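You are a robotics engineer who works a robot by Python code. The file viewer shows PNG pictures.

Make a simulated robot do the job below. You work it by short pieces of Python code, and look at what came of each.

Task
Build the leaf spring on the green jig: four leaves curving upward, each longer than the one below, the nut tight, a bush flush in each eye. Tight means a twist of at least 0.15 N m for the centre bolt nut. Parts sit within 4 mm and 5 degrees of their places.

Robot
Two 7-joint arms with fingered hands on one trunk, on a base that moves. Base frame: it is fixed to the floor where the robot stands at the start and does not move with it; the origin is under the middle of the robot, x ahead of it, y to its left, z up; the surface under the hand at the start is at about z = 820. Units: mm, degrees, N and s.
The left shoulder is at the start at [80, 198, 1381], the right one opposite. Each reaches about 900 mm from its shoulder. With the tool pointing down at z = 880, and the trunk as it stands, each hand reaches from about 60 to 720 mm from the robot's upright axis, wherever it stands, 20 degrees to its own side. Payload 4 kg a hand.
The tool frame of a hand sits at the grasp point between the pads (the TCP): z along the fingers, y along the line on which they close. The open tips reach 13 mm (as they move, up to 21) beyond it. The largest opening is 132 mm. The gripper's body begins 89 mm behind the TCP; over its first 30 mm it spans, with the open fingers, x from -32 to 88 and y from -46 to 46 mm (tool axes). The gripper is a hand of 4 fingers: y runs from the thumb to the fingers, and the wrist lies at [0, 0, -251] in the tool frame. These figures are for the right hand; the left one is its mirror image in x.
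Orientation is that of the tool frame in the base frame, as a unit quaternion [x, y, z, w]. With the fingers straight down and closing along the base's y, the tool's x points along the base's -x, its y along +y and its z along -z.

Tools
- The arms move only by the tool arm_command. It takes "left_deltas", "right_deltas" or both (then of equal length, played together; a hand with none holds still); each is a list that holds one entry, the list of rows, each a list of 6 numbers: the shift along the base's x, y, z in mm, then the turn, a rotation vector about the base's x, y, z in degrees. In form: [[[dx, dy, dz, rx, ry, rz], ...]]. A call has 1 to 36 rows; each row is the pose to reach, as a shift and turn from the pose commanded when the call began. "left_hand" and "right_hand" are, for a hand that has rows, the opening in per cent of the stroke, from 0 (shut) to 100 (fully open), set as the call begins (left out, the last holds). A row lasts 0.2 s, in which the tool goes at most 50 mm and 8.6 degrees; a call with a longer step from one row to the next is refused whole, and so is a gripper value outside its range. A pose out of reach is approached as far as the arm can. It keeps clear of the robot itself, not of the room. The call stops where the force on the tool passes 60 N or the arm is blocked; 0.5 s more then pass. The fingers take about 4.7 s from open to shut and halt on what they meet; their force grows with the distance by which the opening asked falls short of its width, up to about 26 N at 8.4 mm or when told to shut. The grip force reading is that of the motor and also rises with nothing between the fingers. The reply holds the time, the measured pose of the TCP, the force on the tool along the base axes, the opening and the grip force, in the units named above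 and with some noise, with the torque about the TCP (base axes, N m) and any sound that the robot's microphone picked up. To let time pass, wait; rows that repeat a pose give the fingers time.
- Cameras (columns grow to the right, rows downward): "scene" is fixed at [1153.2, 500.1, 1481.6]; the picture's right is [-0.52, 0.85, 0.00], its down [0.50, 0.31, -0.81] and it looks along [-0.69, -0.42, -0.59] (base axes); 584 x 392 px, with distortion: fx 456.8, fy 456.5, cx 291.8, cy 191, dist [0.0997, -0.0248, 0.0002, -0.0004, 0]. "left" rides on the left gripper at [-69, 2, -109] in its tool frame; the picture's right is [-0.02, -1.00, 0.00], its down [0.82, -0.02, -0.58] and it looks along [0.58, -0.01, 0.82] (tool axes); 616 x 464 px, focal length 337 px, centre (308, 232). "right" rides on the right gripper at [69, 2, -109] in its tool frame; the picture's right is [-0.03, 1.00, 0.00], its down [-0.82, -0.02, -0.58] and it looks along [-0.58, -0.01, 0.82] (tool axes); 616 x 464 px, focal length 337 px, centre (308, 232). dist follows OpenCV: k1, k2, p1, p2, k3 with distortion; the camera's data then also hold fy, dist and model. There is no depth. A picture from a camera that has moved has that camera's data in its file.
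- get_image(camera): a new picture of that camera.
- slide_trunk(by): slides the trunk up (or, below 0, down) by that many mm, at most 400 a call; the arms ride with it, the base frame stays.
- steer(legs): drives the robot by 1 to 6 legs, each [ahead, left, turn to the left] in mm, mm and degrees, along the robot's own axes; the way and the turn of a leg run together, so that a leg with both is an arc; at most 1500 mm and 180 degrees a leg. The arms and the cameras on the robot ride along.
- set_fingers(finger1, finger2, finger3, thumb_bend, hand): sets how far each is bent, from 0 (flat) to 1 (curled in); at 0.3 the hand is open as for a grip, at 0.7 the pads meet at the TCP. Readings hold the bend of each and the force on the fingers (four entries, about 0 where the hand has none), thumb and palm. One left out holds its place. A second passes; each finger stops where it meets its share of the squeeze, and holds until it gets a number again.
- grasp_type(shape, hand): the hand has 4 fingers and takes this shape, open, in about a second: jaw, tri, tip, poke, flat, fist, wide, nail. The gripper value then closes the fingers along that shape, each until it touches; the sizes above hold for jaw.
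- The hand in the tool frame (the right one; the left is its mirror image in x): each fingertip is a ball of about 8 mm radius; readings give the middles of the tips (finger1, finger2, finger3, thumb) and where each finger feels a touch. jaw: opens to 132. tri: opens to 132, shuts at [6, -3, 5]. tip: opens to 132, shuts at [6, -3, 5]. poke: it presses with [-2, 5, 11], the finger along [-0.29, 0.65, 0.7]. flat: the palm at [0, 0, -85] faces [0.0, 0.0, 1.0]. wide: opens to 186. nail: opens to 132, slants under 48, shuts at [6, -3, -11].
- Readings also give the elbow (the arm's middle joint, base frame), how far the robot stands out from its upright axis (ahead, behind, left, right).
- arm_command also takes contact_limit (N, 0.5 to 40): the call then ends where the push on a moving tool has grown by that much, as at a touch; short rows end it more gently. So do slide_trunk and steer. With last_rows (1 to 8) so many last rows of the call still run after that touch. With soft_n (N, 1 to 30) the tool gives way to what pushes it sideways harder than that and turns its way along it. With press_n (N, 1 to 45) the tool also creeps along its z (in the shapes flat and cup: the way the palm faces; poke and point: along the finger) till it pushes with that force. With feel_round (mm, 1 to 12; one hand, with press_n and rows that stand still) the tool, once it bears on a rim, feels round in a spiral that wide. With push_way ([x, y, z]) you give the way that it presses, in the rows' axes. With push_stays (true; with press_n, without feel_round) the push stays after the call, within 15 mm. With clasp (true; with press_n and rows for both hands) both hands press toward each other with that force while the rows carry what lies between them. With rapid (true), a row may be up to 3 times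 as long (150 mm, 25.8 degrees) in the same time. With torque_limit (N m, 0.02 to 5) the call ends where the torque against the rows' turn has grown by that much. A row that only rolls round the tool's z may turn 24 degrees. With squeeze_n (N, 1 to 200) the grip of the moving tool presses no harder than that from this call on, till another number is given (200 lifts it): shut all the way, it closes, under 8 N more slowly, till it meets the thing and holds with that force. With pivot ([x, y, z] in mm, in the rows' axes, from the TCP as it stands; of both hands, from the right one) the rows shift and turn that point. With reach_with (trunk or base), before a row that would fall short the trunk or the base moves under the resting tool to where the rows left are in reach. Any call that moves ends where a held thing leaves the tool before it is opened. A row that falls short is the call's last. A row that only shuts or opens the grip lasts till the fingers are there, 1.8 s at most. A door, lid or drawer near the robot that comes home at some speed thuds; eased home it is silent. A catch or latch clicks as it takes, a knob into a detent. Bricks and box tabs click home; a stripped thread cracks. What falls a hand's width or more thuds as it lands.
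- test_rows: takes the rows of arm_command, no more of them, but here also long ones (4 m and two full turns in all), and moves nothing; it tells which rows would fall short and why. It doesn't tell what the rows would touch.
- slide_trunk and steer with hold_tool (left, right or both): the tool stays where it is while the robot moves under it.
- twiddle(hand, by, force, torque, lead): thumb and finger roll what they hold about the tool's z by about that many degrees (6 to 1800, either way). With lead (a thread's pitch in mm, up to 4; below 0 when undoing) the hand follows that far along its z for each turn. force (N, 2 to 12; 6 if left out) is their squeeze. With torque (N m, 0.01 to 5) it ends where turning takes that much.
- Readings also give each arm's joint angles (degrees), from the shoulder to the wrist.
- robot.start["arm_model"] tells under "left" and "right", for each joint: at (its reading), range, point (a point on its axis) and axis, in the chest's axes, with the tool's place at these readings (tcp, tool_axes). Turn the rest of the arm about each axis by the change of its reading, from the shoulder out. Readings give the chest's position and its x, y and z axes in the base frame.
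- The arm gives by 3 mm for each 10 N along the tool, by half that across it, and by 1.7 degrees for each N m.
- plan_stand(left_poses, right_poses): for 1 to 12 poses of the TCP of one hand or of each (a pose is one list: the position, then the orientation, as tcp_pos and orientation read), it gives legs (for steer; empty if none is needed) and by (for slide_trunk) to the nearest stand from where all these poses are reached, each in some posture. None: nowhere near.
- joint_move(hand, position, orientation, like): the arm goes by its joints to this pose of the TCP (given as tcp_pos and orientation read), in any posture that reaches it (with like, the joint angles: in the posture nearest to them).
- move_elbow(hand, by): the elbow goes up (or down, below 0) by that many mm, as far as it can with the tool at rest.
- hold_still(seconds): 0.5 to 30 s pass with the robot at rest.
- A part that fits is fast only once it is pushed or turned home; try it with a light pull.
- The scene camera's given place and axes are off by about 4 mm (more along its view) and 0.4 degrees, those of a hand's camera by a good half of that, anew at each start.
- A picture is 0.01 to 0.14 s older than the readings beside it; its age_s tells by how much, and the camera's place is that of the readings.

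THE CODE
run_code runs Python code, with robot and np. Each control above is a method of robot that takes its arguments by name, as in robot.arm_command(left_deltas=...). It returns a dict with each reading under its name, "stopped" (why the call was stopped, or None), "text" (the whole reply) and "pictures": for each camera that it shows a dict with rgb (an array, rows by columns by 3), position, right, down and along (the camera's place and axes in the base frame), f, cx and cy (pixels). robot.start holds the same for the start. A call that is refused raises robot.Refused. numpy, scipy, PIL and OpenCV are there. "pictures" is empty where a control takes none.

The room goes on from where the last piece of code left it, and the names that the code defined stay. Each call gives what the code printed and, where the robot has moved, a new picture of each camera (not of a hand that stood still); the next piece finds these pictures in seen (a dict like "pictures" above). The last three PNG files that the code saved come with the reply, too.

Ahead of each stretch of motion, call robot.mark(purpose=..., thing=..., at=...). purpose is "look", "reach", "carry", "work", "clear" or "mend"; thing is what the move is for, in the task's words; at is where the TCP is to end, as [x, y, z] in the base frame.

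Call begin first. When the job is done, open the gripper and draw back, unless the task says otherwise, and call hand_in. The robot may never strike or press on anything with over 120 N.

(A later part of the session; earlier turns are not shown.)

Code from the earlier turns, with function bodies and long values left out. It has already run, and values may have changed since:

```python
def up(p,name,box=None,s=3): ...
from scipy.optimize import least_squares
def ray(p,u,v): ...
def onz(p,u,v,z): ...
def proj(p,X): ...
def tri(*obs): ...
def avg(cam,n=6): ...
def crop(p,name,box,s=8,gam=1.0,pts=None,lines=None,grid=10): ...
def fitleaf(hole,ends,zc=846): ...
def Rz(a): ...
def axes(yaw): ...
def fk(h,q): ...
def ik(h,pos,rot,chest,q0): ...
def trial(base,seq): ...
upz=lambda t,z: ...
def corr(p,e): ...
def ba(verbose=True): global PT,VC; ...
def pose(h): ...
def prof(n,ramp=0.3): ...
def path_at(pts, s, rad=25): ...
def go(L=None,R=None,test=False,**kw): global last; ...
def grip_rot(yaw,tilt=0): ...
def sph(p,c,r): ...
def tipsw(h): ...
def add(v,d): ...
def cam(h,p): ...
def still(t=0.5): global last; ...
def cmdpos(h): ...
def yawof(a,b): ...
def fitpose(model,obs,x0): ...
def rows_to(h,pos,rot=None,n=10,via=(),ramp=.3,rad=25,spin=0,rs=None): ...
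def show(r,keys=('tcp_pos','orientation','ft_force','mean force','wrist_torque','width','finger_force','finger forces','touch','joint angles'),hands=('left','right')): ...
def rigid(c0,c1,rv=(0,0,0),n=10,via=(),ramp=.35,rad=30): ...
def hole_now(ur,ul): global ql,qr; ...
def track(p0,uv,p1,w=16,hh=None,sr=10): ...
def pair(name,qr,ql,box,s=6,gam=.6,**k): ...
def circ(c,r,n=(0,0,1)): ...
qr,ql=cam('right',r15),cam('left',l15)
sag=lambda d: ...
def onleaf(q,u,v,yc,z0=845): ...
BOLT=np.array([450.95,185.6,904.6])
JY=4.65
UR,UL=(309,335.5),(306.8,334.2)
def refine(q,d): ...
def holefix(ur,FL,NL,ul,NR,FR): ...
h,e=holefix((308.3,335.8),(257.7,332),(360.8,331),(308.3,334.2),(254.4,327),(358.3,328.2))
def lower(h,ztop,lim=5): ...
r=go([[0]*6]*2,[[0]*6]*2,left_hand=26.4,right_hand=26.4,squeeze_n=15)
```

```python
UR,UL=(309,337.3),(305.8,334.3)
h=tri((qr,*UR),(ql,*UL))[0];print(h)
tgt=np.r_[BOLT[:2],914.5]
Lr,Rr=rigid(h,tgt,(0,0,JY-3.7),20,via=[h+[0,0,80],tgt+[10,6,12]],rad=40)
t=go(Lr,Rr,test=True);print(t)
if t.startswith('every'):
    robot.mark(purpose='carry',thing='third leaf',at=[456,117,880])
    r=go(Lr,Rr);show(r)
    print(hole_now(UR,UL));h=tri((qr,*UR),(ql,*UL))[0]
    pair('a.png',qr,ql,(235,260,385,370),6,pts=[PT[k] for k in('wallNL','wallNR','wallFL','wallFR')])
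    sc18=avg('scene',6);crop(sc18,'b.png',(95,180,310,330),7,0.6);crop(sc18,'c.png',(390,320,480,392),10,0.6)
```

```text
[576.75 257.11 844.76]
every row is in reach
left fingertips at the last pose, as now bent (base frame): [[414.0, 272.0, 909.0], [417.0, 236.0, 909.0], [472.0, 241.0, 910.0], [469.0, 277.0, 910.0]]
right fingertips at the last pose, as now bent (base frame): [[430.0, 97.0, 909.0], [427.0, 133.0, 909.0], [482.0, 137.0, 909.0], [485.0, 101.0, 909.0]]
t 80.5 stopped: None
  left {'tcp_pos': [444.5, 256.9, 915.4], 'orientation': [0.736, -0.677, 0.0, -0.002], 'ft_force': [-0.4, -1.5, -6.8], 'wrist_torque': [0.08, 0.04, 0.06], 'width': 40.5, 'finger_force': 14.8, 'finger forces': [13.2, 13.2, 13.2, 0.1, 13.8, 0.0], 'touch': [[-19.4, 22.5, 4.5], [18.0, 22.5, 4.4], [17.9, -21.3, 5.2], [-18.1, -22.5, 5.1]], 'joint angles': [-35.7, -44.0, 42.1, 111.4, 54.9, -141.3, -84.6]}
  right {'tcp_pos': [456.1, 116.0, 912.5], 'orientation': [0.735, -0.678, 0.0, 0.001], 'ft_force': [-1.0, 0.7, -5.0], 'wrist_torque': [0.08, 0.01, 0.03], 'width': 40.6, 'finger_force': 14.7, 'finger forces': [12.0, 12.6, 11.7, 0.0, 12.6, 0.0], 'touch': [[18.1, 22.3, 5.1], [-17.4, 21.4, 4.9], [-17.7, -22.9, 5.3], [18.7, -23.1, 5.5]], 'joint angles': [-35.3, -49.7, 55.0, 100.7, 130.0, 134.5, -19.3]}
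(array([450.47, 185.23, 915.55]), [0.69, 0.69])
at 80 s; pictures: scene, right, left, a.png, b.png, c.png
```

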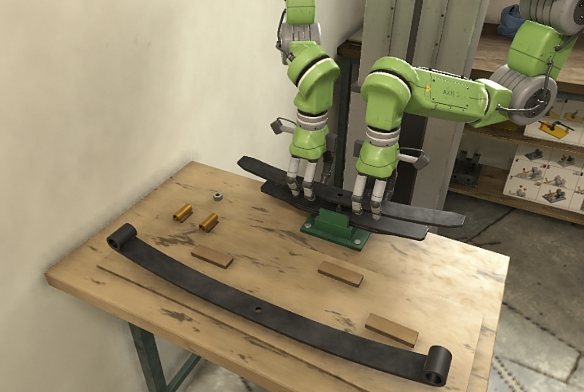

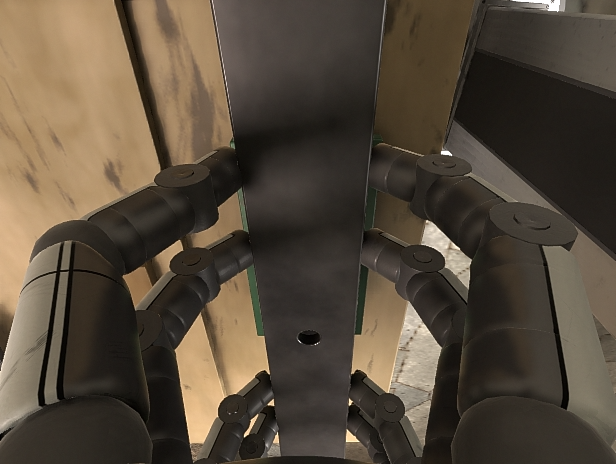

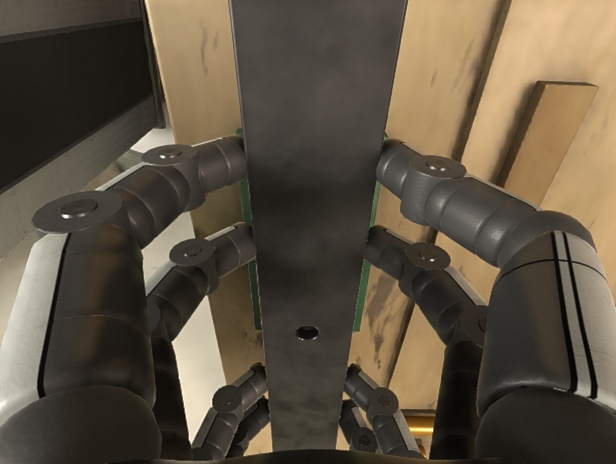

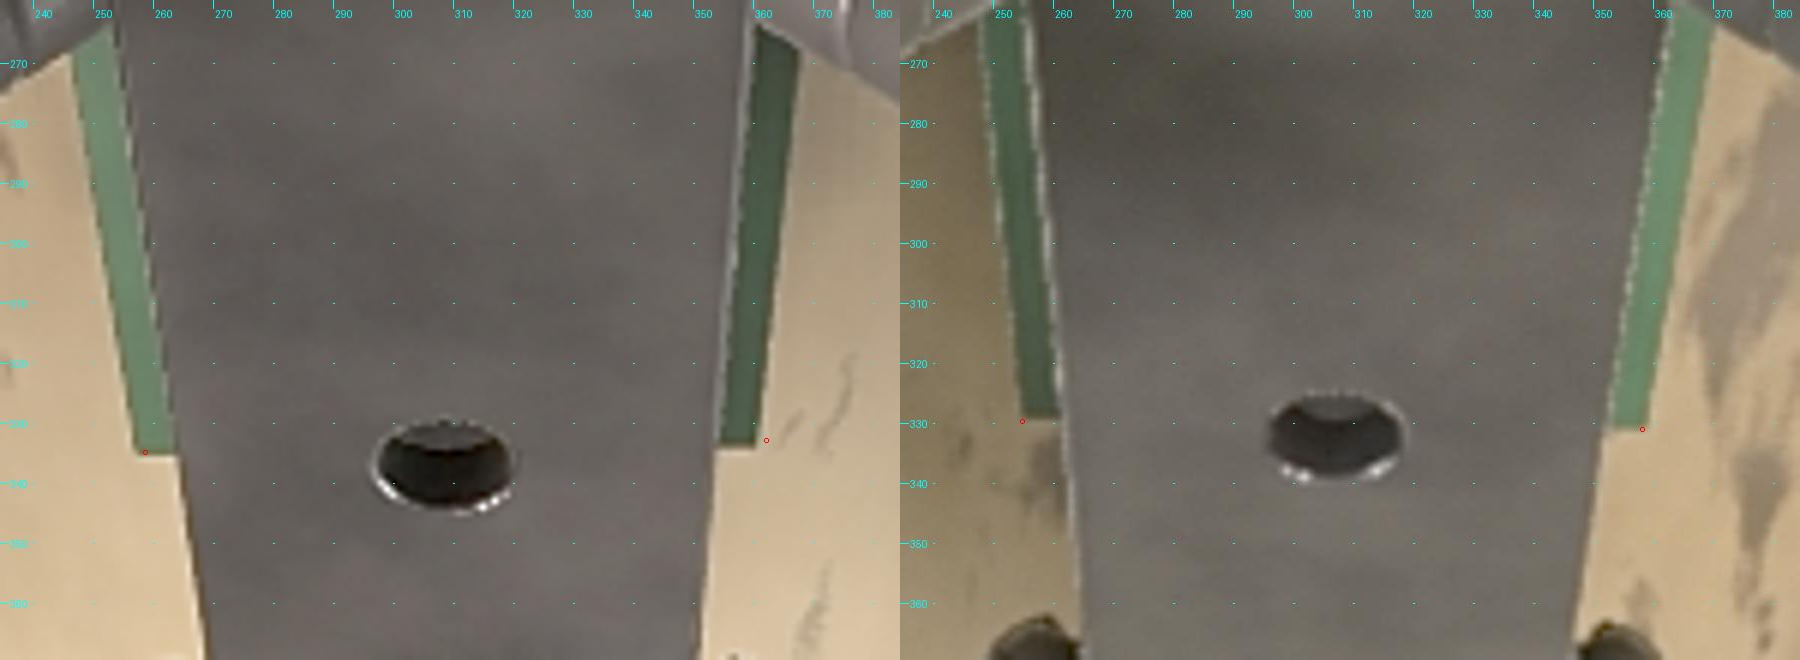

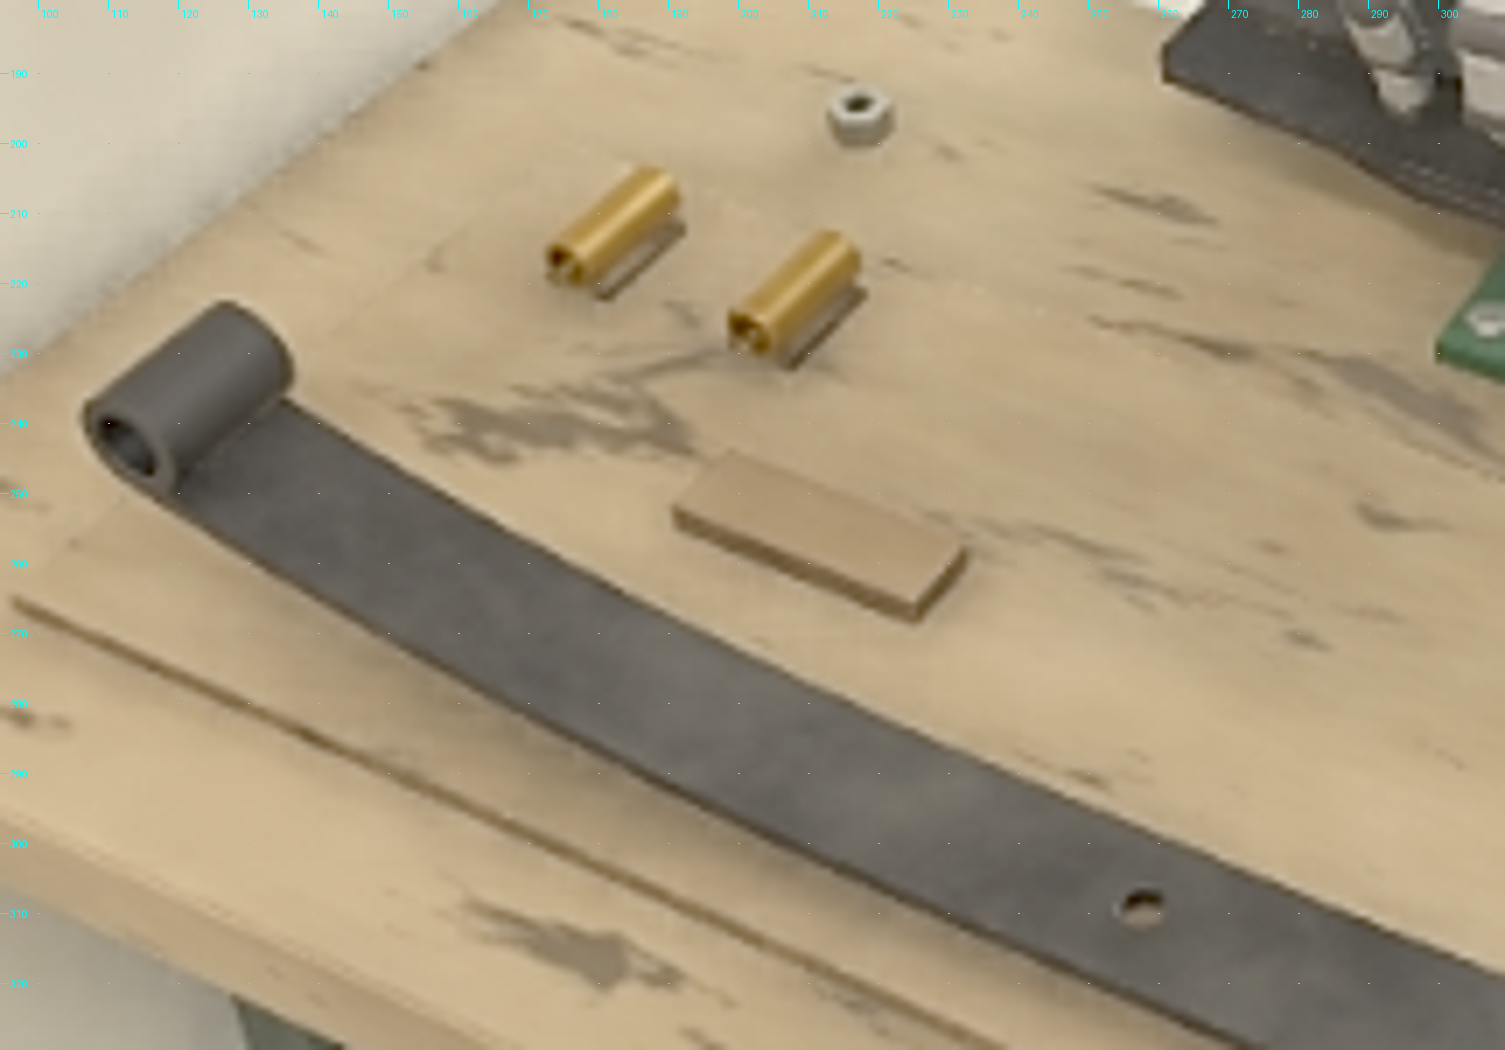

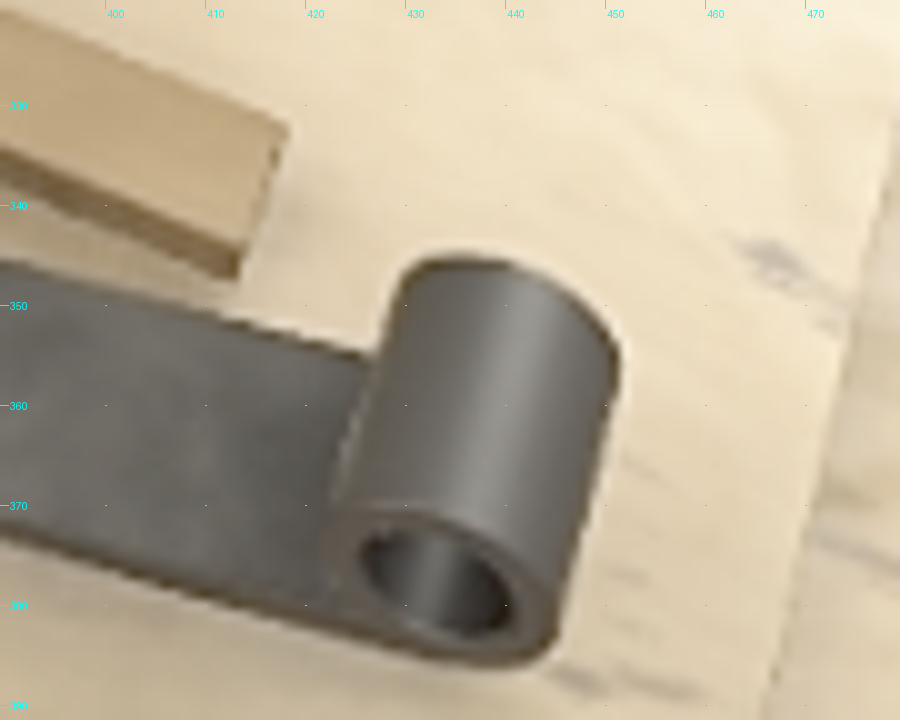

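```python
h,e=holefix((308.6,337.3),(257,335.2),(360.3,334),(307,332.3),(255,329),(359,331));print(h,e)
r=lower(h,880.3,7);show(r);print(cmdpos('left'),cmdpos('right'))
print(hole_now(UR,UL))
pair('a.png',qr,ql,(215,130,405,420),4)
qs=cam('scene',sc18)
h4=onz(qs,257.6,309.2,845);a=onz(qs,112.7,242.8,894);b=onz(qs,433,377.7,894);print(h4,a,b,yawof(a,b))
```

```text
[450.23 185.54 914.88] [0.08, 0.08]
t 83.9 stopped: None
  left {'tcp_pos': [443.9, 255.7, 881.9], 'orientation': [0.736, -0.677, 0.0, -0.002], 'ft_force': [1.4, 2.3, -3.5], 'wrist_torque': [0.08, 0.03, 0.03], 'width': 40.4, 'finger_force': 14.9, 'finger forces': [13.3, 12.8, 13.4, 0.0, 13.9, 0.1], 'touch': [[-18.2, 22.3, 4.6], [18.6, 21.2, 4.9], [18.1, -22.8, 5.0], [-18.2, -21.4, 4.6]], 'joint angles': [-35.7, -40.9, 35.2, 110.5, 48.4, -132.4, -91.1]}
  right {'tcp_pos': [456.4, 116.2, 882.3], 'orientation': [0.735, -0.678, 0.0, 0.001], 'ft_force': [-2.4, -1.8, 1.2], 'wrist_torque': [0.01, 0.01, 0.01], 'width': 40.5, 'finger_force': 15.0, 'finger forces': [13.2, 13.4, 11.6, 0.0, 12.3, 0.0], 'touch': [[17.8, 21.9, 4.9], [-18.3, 21.8, 4.9], [-17.6, -23.3, 6.0], [18.0, -23.2, 5.4]], 'joint angles': [-35.5, -46.3, 48.7, 99.4, 134.6, 127.4, -14.5]}
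[444.44 256.27 880.  ] [455.75 116.29 879.53]
(array([449.91, 186.75, 882.68]), [0.88, 0.88])
[738.7  176.82 845.  ] [ 783.96 -118.17  894.  ] [736.19 475.11 894.  ] 4.603011036355458
at 84 s; pictures: scene, right, left, a.png
```

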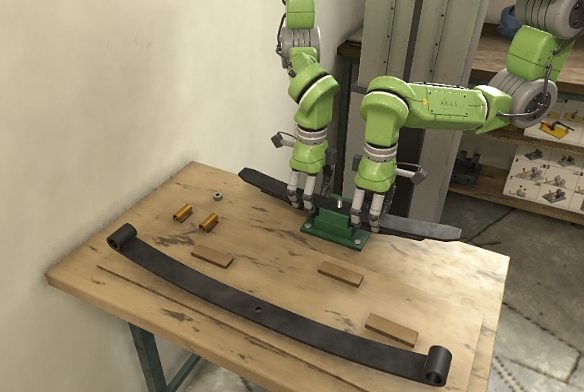

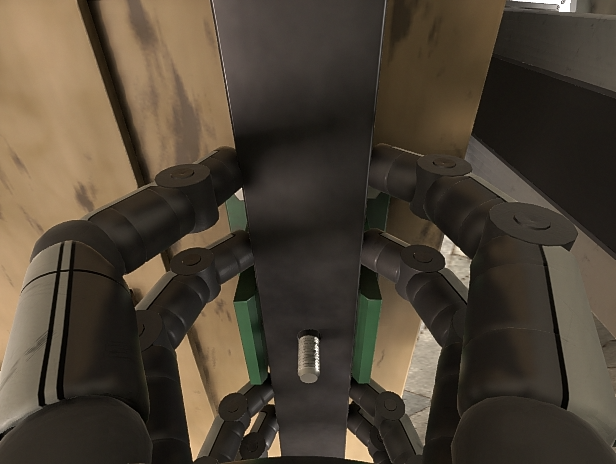

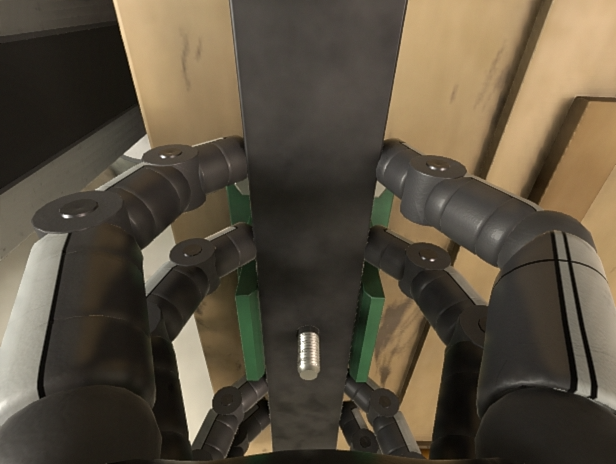

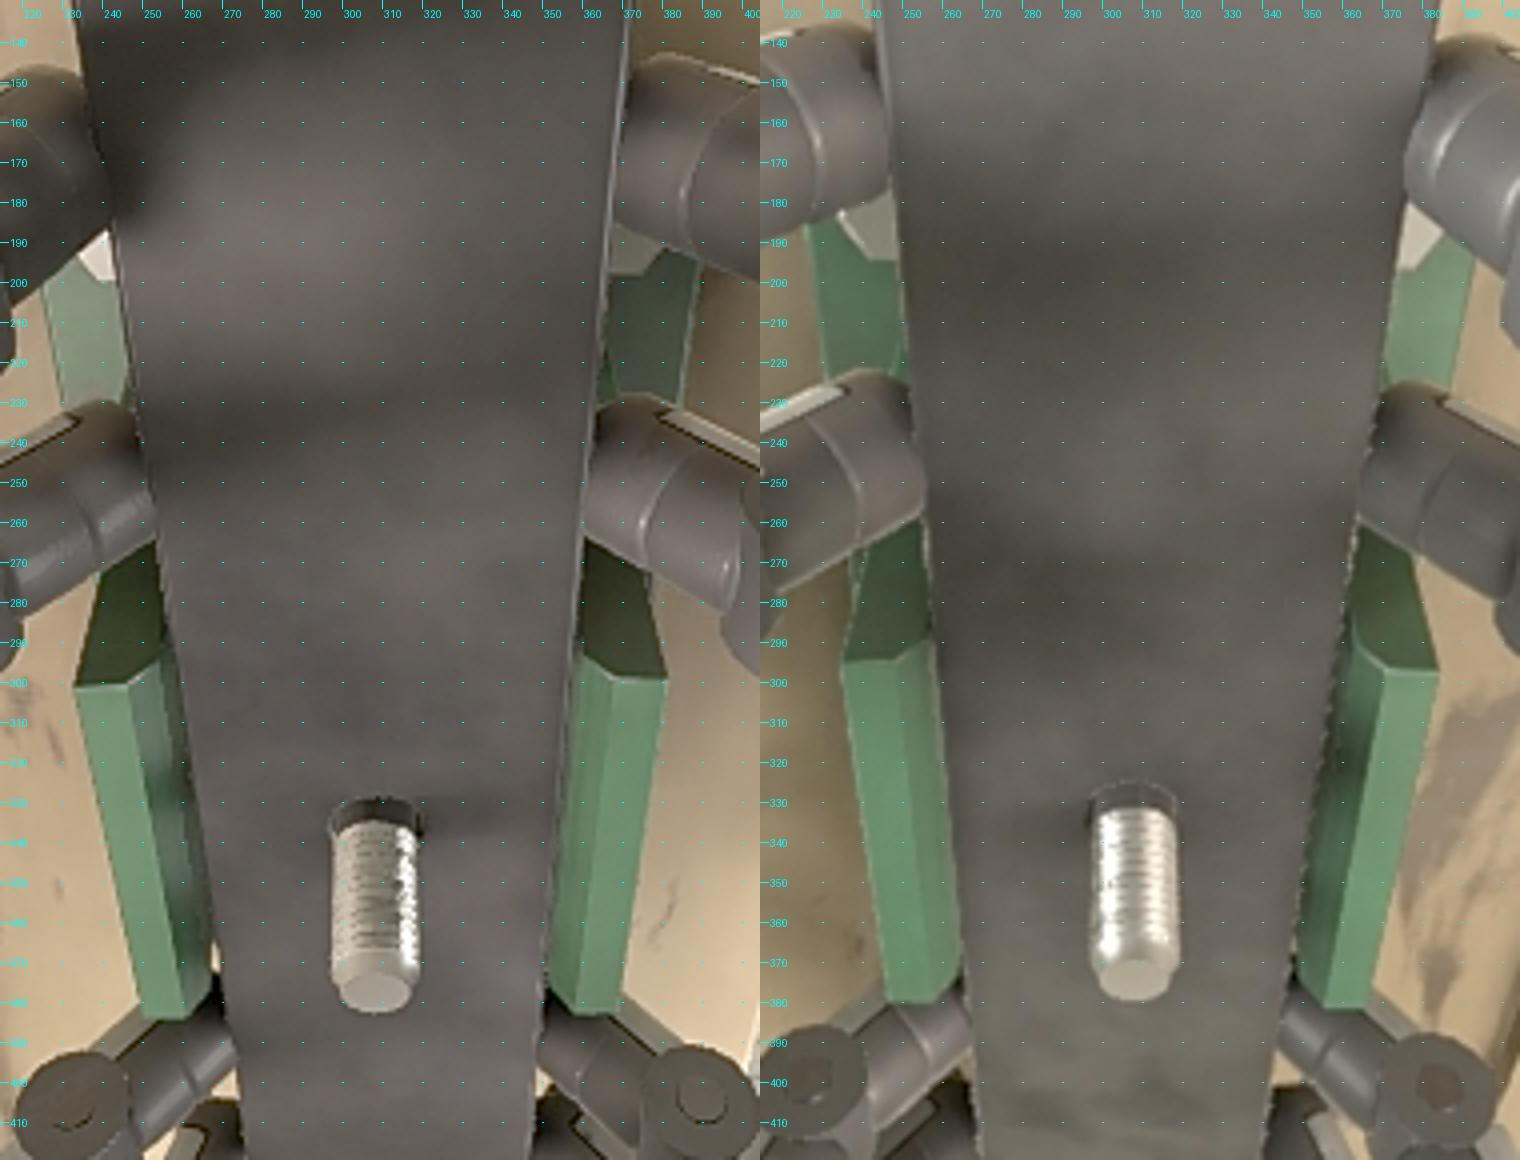

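```python
robot.mark(purpose='clear',thing='third leaf',at=[456,117,910])
r=go([[0,0,1,0,0,0]]*2,[[0,0,1.5,0,0,0]]*2,left_hand=45,right_hand=45);show(r,keys=('tcp_pos','width','finger forces'))
if min(r['left_width'],r['right_width'])>46:
    yaw=4.5;ex,ey=axes(yaw);c=np.array([739.2,177.2,844.5])
    gl,gr=c+70*ey,c-70*ey
    Lr=rows_to('left',gl,grip_rot(yaw),20,via=[[444,256,920],gl+[0,0,62]],rad=35)
    Rr=rows_to('right',gr,grip_rot(yaw),20,via=[[456,116,920],gr+[0,0,62]],rad=35)
    t=go(Lr,Rr,test=True);print(t)
    if t.startswith('every'):
        robot.mark(purpose='reach',thing='longest leaf',at=list(gr))
        r=go(Lr,Rr);show(r);print(gl,gr)
        print(hole_now(UR,UL))
        pair('a.png',qr,ql,(215,130,405,370),4.5)
        sc19=avg('scene',4)
```

```text
t 85.5 stopped: None
  left {'tcp_pos': [444.6, 256.9, 881.4], 'width': 58.7, 'finger forces': [0.0, 0.0, 0.1, 0.0, 0.0, 0.0]}
  right {'tcp_pos': [456.5, 117.5, 881.2], 'width': 58.9, 'finger forces': [0.0, 0.0, 0.0, 0.1, 0.1, 0.1]}
every row is in reach
left fingertips at the last pose, as now bent (base frame): [[696.0, 262.0, 839.0], [699.0, 226.0, 839.0], [773.0, 232.0, 839.0], [769.0, 268.0, 839.0]]
right fingertips at the last pose, as now bent (base frame): [[709.0, 87.0, 840.0], [706.0, 122.0, 840.0], [781.0, 128.0, 839.0], [784.0, 93.0, 840.0]]
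t 90.0 stopped: None
  left {'tcp_pos': [736.5, 246.4, 843.0], 'orientation': [0.735, -0.678, 0.0, 0.0], 'ft_force': [0.2, 1.2, 0.1], 'wrist_torque': [0.01, 0.03, 0.0], 'width': 59.0, 'finger_force': 0.0, 'finger forces': [0.0, 0.0, 0.1, 0.0, 0.0, 0.1], 'joint angles': [-16.0, 15.5, 21.2, 58.1, 38.8, -116.1, -120.6]}
  right {'tcp_pos': [746.7, 108.0, 845.2], 'orientation': [0.735, -0.678, 0.0, 0.002], 'ft_force': [-0.1, 0.1, 0.2], 'wrist_torque': [0.01, -0.02, 0.03], 'width': 59.4, 'finger_force': 0.0, 'finger forces': [0.0, 0.0, 0.0, 0.0, 0.1, 0.1], 'joint angles': [-14.6, 12.3, 34.6, 43.8, 144.2, 110.3, -25.6]}
[733.71 246.98 844.5 ] [744.69 107.42 844.5 ]
(array([740.52, 175.53, 845.51]), [0.3, 0.3])
at 90 s; pictures: scene, right, left, a.png
```

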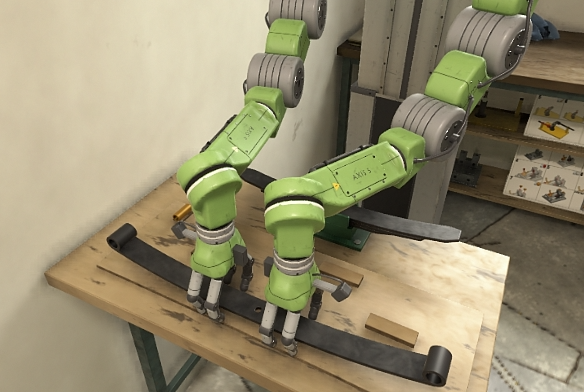

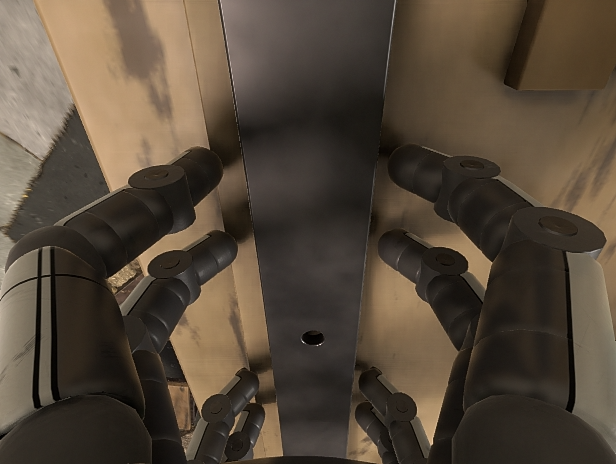

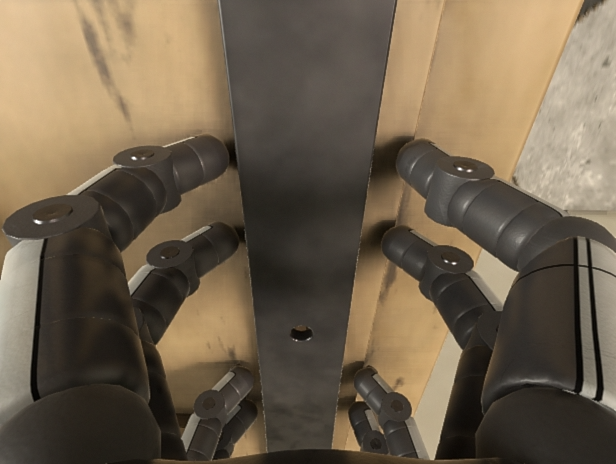

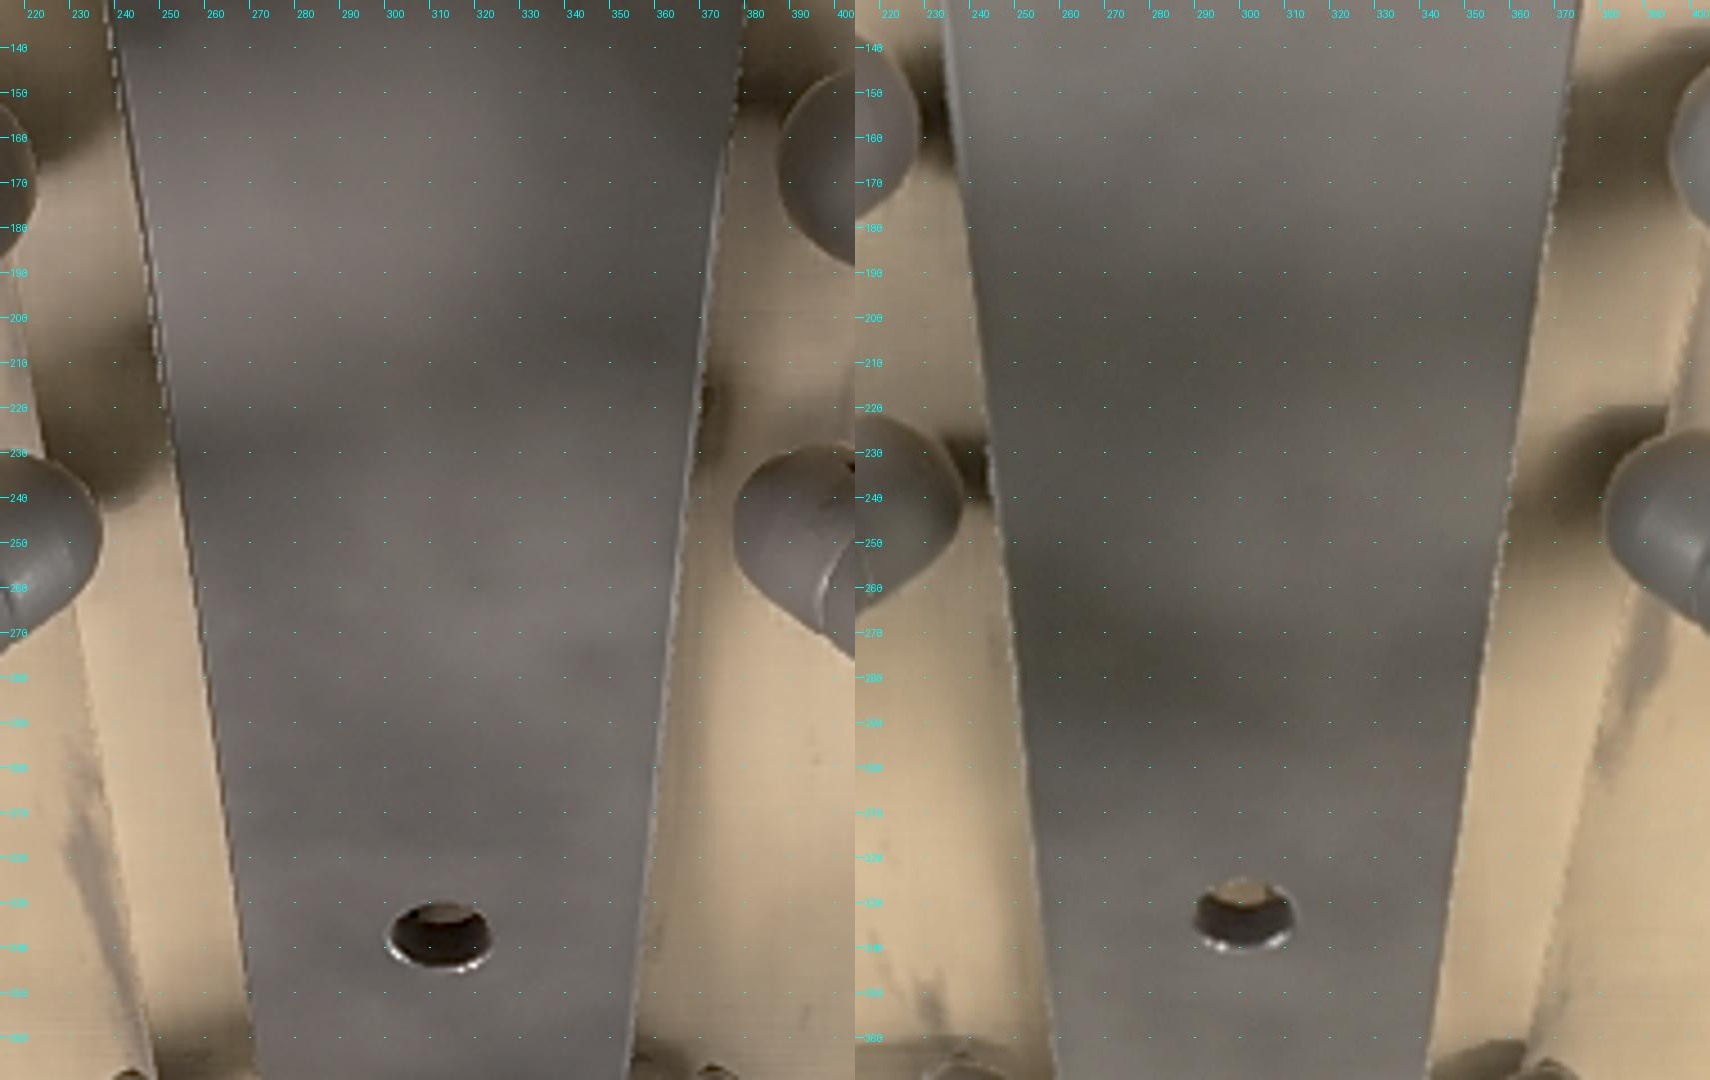

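```python
r=go([[-2,0,.5,0,0,0]]*2,[[-1.4,0,-.4,0,0,0]]*2,left_hand=38,right_hand=38);show(r,keys=('tcp_pos','width','finger forces'))
if all(843.4<r[h+'_tcp_pos'][2]<845.6 for h in('left','right')):
    r=go([[0]*6]*2,[[0]*6]*2,left_hand=25.7,right_hand=25.7,squeeze_n=19);show(r)
print(hole_now(UR,UL))
pair('a.png',qr,ql,(215,130,405,370),4.5)
```

```text
t 91.6 stopped: None
  left {'tcp_pos': [731.1, 248.2, 844.3], 'width': 48.7, 'finger forces': [0.0, 0.1, 0.0, 0.1, 0.0, 0.0]}
  right {'tcp_pos': [742.1, 108.0, 845.4], 'width': 49.2, 'finger forces': [0.0, 0.0, 0.0, 0.1, 0.0, 0.1]}
t 93.1 stopped: None
  left {'tcp_pos': [732.6, 248.4, 843.6], 'orientation': [0.735, -0.678, 0.0, 0.0], 'ft_force': [1.5, -0.2, -0.5], 'mean force': [1.62, 0.0, 0.03], 'wrist_torque': [0.01, 0.02, -0.05], 'width': 38.9, 'finger_force': 14.7, 'finger forces': [14.1, 14.1, 14.6, 0.0, 16.0, 0.0], 'touch': [[-18.2, 23.0, 4.8], [17.5, 23.4, 4.5], [17.9, -21.9, 4.5], [-17.8, -21.4, 4.9]], 'joint angles': [-16.1, 14.5, 21.8, 58.8, 39.1, -116.7, -120.2]}
  right {'tcp_pos': [743.3, 107.7, 843.2], 'orientation': [0.735, -0.678, 0.0, 0.002], 'ft_force': [1.1, 0.4, -0.1], 'mean force': [0.13, 0.11, 0.21], 'wrist_torque': [-0.05, 0.04, -0.02], 'width': 40.6, 'finger_force': 19.2, 'finger forces': [16.5, 16.5, 16.3, 0.1, 17.3, 0.0], 'touch': [[18.8, 22.9, 5.2], [-18.0, 22.7, 4.9], [-18.2, -22.5, 5.2], [17.6, -21.4, 5.6]], 'joint angles': [-14.7, 11.6, 35.0, 44.3, 144.0, 110.6, -25.8]}
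(array([738.49, 176.8 , 844.8 ]), [1.46, 1.46])
at 93 s; pictures: scene, right, left, a.png
```

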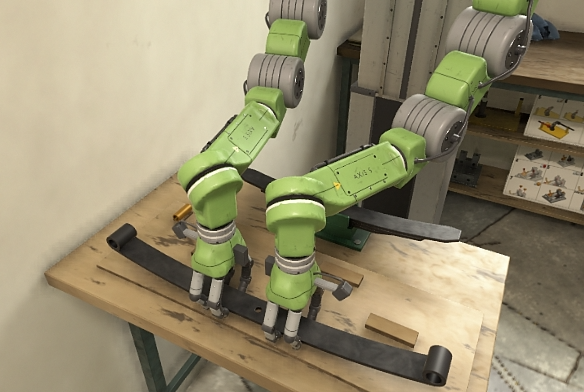

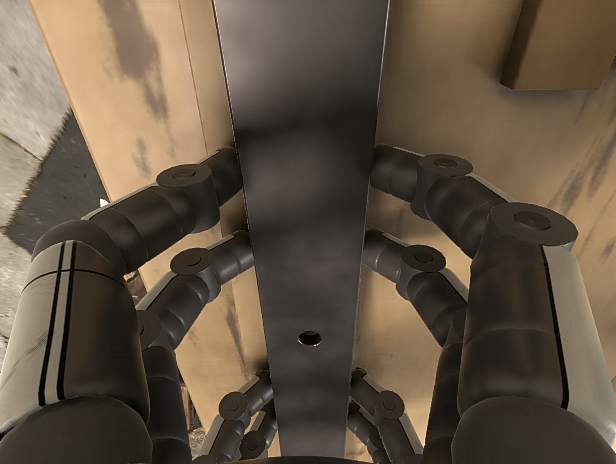

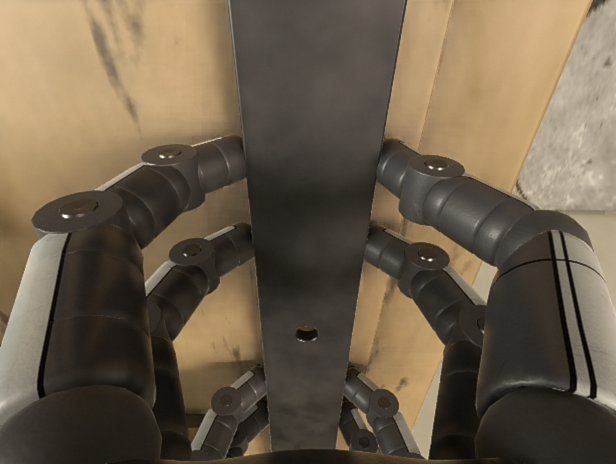

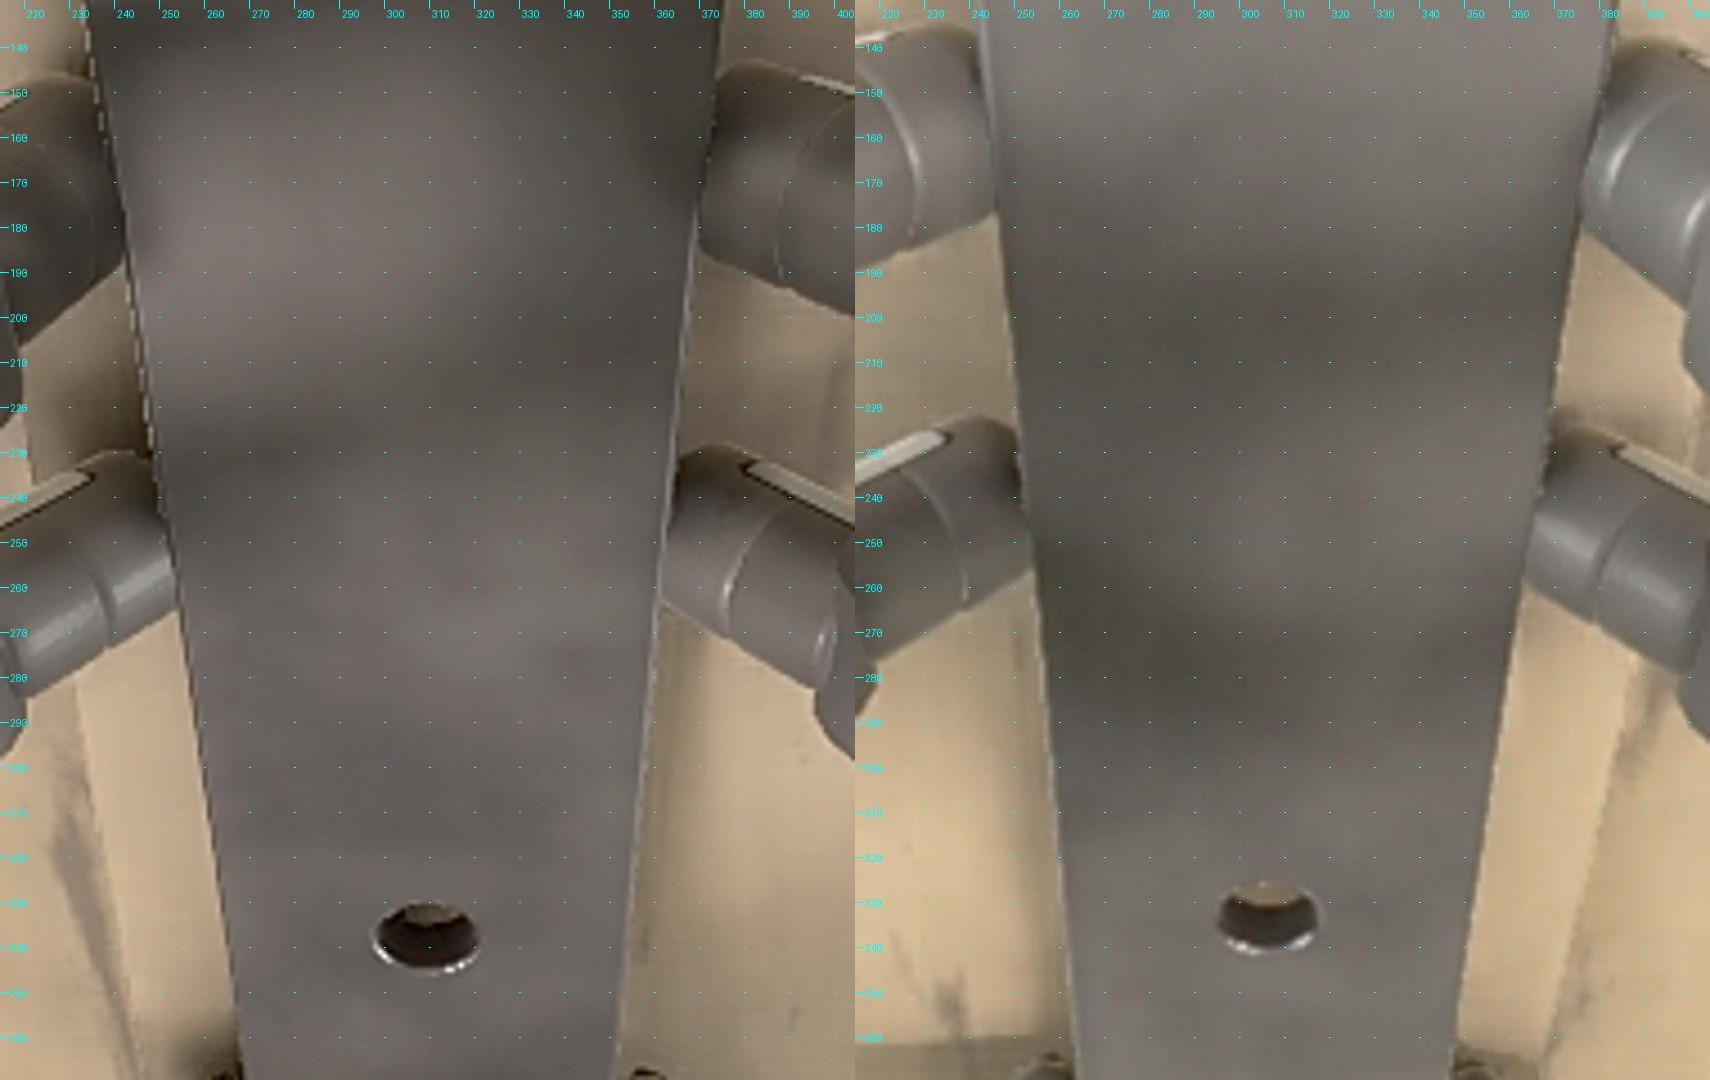

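```python
UR,UL=(309.4,337.8),(306.4,333.5);qr0,ql0=qr,ql
h=tri((qr,*UR),(ql,*UL))[0];print(h,cmdpos('left'),cmdpos('right'))
robot.mark(purpose='carry',thing='longest leaf',at=[456,117,888])
r=go(*rigid(h,h+[0,0,24],(0,0,0),6,ramp=.5));show(r)
hole_now(UR,UL);tr=track(qr0,UR,qr);tl=track(ql0,UL,ql);print(tr,tl)
if r['stopped'] is None and abs(tr[0][1]-UR[1])<3 and abs(tl[0][1]-UL[1])<3:
    h=h+[0,0,24];h[0]=739.0
    tgt=np.r_[BOLT[:2],915.5]
    Lr,Rr=rigid(h,tgt,(0,0,JY-4.5),22,via=[h+[-40,0,40],tgt+[90,0,12],tgt+[12,0,12]],rad=40)
    t=go(Lr,Rr,test=True);print(t)
    if t.startswith('every'):
        r=go(Lr,Rr);show(r)
        print(hole_now(UR,UL))
pair('a.png',qr,ql,(235,260,385,370),6,pts=[PT[k] for k in('wallNL','wallNR','wallFL','wallFR')])
```

```text
[738.5  177.31 844.71] [731.92 246.94 844.35] [743.35 107.44 844.6 ]
t 94.6 stopped: None
  left {'tcp_pos': [732.5, 246.5, 868.2], 'orientation': [0.735, -0.678, 0.0, 0.001], 'ft_force': [-0.5, 0.9, -8.3], 'wrist_torque': [-0.03, -0.01, -0.02], 'width': 38.9, 'finger_force': 16.6, 'finger forces': [14.6, 14.1, 13.6, 0.2, 15.2, 0.0], 'touch': [[-17.9, 23.0, 4.8], [18.0, 23.6, 5.2], [17.3, -22.1, 4.9], [-18.3, -22.4, 4.5]], 'joint angles': [-16.2, 12.6, 25.8, 60.7, 42.5, -122.7, -116.7]}
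  right {'tcp_pos': [744.2, 107.6, 869.3], 'orientation': [0.735, -0.678, 0.0, 0.002], 'ft_force': [-0.7, -0.3, -9.0], 'wrist_torque': [0.0, 0.01, 0.02], 'width': 40.5, 'finger_force': 18.9, 'finger forces': [16.5, 16.7, 16.1, 0.1, 16.9, 0.1], 'touch': [[18.4, 23.3, 5.7], [-18.5, 23.7, 5.0], [-18.1, -22.1, 5.7], [17.8, -21.8, 5.1]], 'joint angles': [-14.7, 9.2, 39.6, 46.0, 141.0, 116.2, -28.7]}
((np.float64(309.25563944280145), np.float64(336.62494363188745)), np.float32(0.94227326)) ((np.float64(306.0235468685627), np.float64(332.83145093917847)), np.float32(0.932235))
every row is in reach
left fingertips at the last pose, as now bent (base frame): [[414.0, 271.0, 911.0], [417.0, 235.0, 911.0], [472.0, 240.0, 911.0], [469.0, 275.0, 911.0]]
right fingertips at the last pose, as now bent (base frame): [[429.0, 96.0, 910.0], [426.0, 131.0, 910.0], [481.0, 136.0, 910.0], [484.0, 100.0, 910.0]]
t 99.4 stopped: None
  left {'tcp_pos': [442.8, 254.6, 917.0], 'orientation': [0.735, -0.678, 0.001, 0.0], 'ft_force': [0.4, -1.4, -8.5], 'wrist_torque': [0.0, -0.03, 0.01], 'width': 39.1, 'finger_force': 15.4, 'finger forces': [14.1, 14.7, 13.7, 0.1, 15.1, 0.0], 'touch': [[-18.2, 22.6, 5.4], [18.0, 23.2, 5.3], [17.5, -21.9, 5.1], [-19.0, -22.9, 5.4]], 'joint angles': [-35.9, -50.2, 51.5, 106.6, 52.5, -137.9, -87.0]}
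  right {'tcp_pos': [454.4, 115.4, 915.5], 'orientation': [0.735, -0.678, 0.001, 0.001], 'ft_force': [0.5, 1.7, -9.1], 'wrist_torque': [0.01, 0.02, 0.04], 'width': 40.1, 'finger_force': 19.0, 'finger forces': [17.0, 17.0, 16.7, 0.0, 16.8, 0.0], 'touch': [[18.0, 22.9, 5.0], [-17.5, 22.6, 5.0], [-17.6, -21.7, 3.8], [17.1, -22.3, 5.5]], 'joint angles': [-35.6, -52.0, 58.6, 99.7, 129.4, 135.2, -19.5]}
(array([449.66, 185.  , 917.07]), [0.19, 0.19])
at 99 s; pictures: scene, right, left, a.png
```

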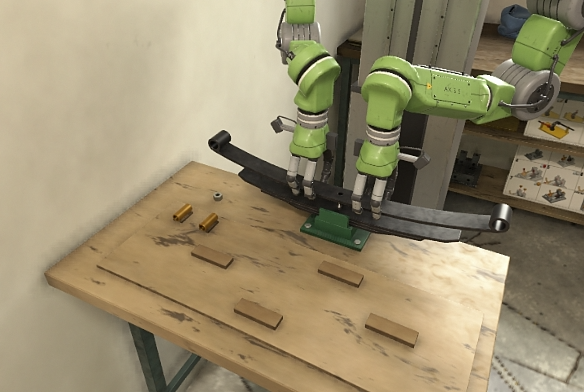

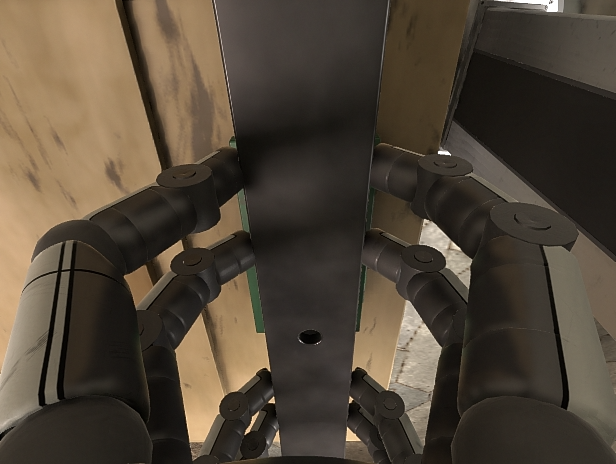

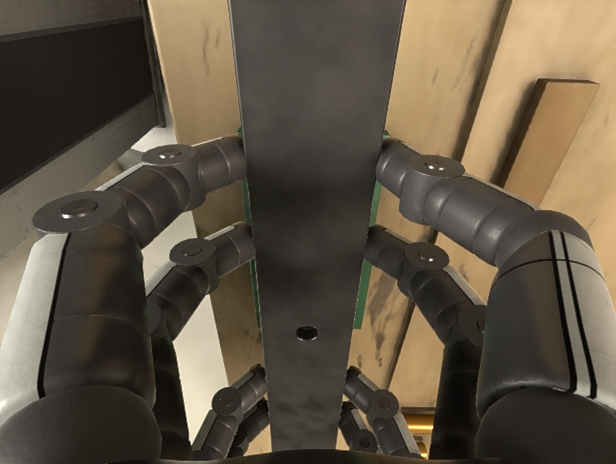

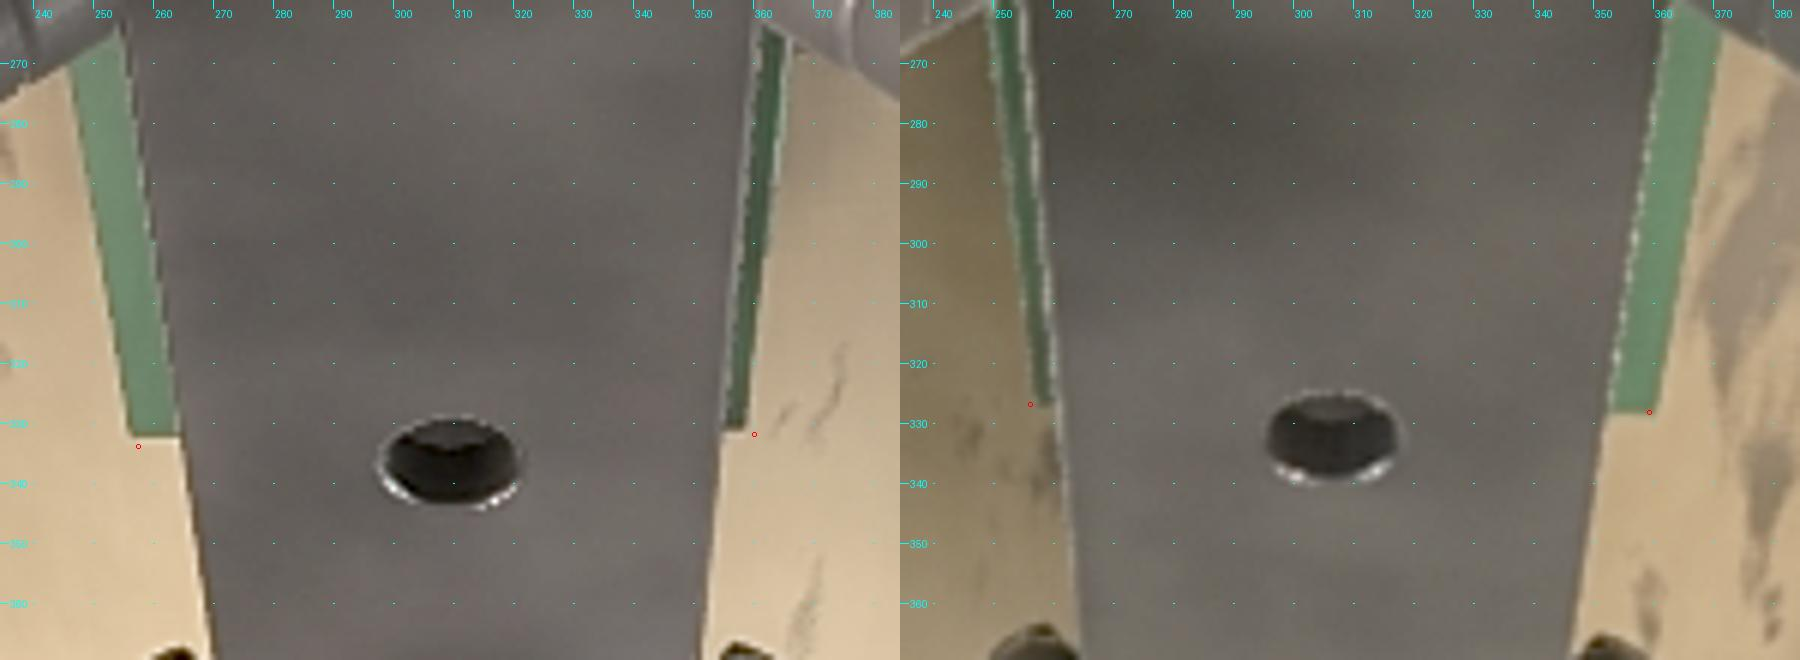

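```python
h,e=holefix((309.6,336.7),(255.8,332.2),(358.4,331),(306.5,332.4),(257,327),(360.7,328.3));print(h,e)
r=lower(h,887.0,9);show(r);print(cmdpos('left'),cmdpos('right'))
print(hole_now(UR,UL))
pair('a.png',qr,ql,(215,250,405,420),4.5)
sc20=avg('scene',6);crop(sc20,'b.png',(195,120,525,260),5.5,0.6)
```

```text
[448.81 185.52 916.85] [0.09, 0.09]
t 102.6 stopped: None
  left {'tcp_pos': [445.2, 255.4, 889.1], 'orientation': [0.735, -0.678, 0.0, 0.0], 'ft_force': [-2.7, -0.5, -2.3], 'wrist_torque': [-0.02, 0.07, -0.03], 'width': 39.1, 'finger_force': 15.7, 'finger forces': [15.2, 15.5, 13.3, 0.0, 14.3, 0.0], 'touch': [[-18.4, 22.9, 5.3], [17.8, 23.2, 4.8], [18.0, -21.9, 4.6], [-18.6, -22.0, 4.7]], 'joint angles': [-35.5, -47.0, 46.1, 105.2, 48.2, -131.7, -91.8]}
  right {'tcp_pos': [455.2, 117.3, 890.2], 'orientation': [0.735, -0.678, 0.001, 0.001], 'ft_force': [1.0, 1.4, -4.4], 'wrist_torque': [-0.06, -0.03, 0.03], 'width': 40.0, 'finger_force': 19.3, 'finger forces': [18.1, 17.2, 17.6, 0.0, 18.2, 0.0], 'touch': [[17.9, 22.6, 4.8], [-17.1, 21.6, 4.8], [-17.8, -23.3, 5.1], [17.7, -22.5, 4.7]], 'joint angles': [-35.4, -48.9, 53.1, 98.7, 133.3, 129.2, -15.8]}
[445.72 255.13 885.55] [457.42 115.87 885.35]
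(array([449.93, 186.45, 890.18]), [0.64, 0.64])
at 103 s; pictures: scene, right, left, a.png, b.png
```

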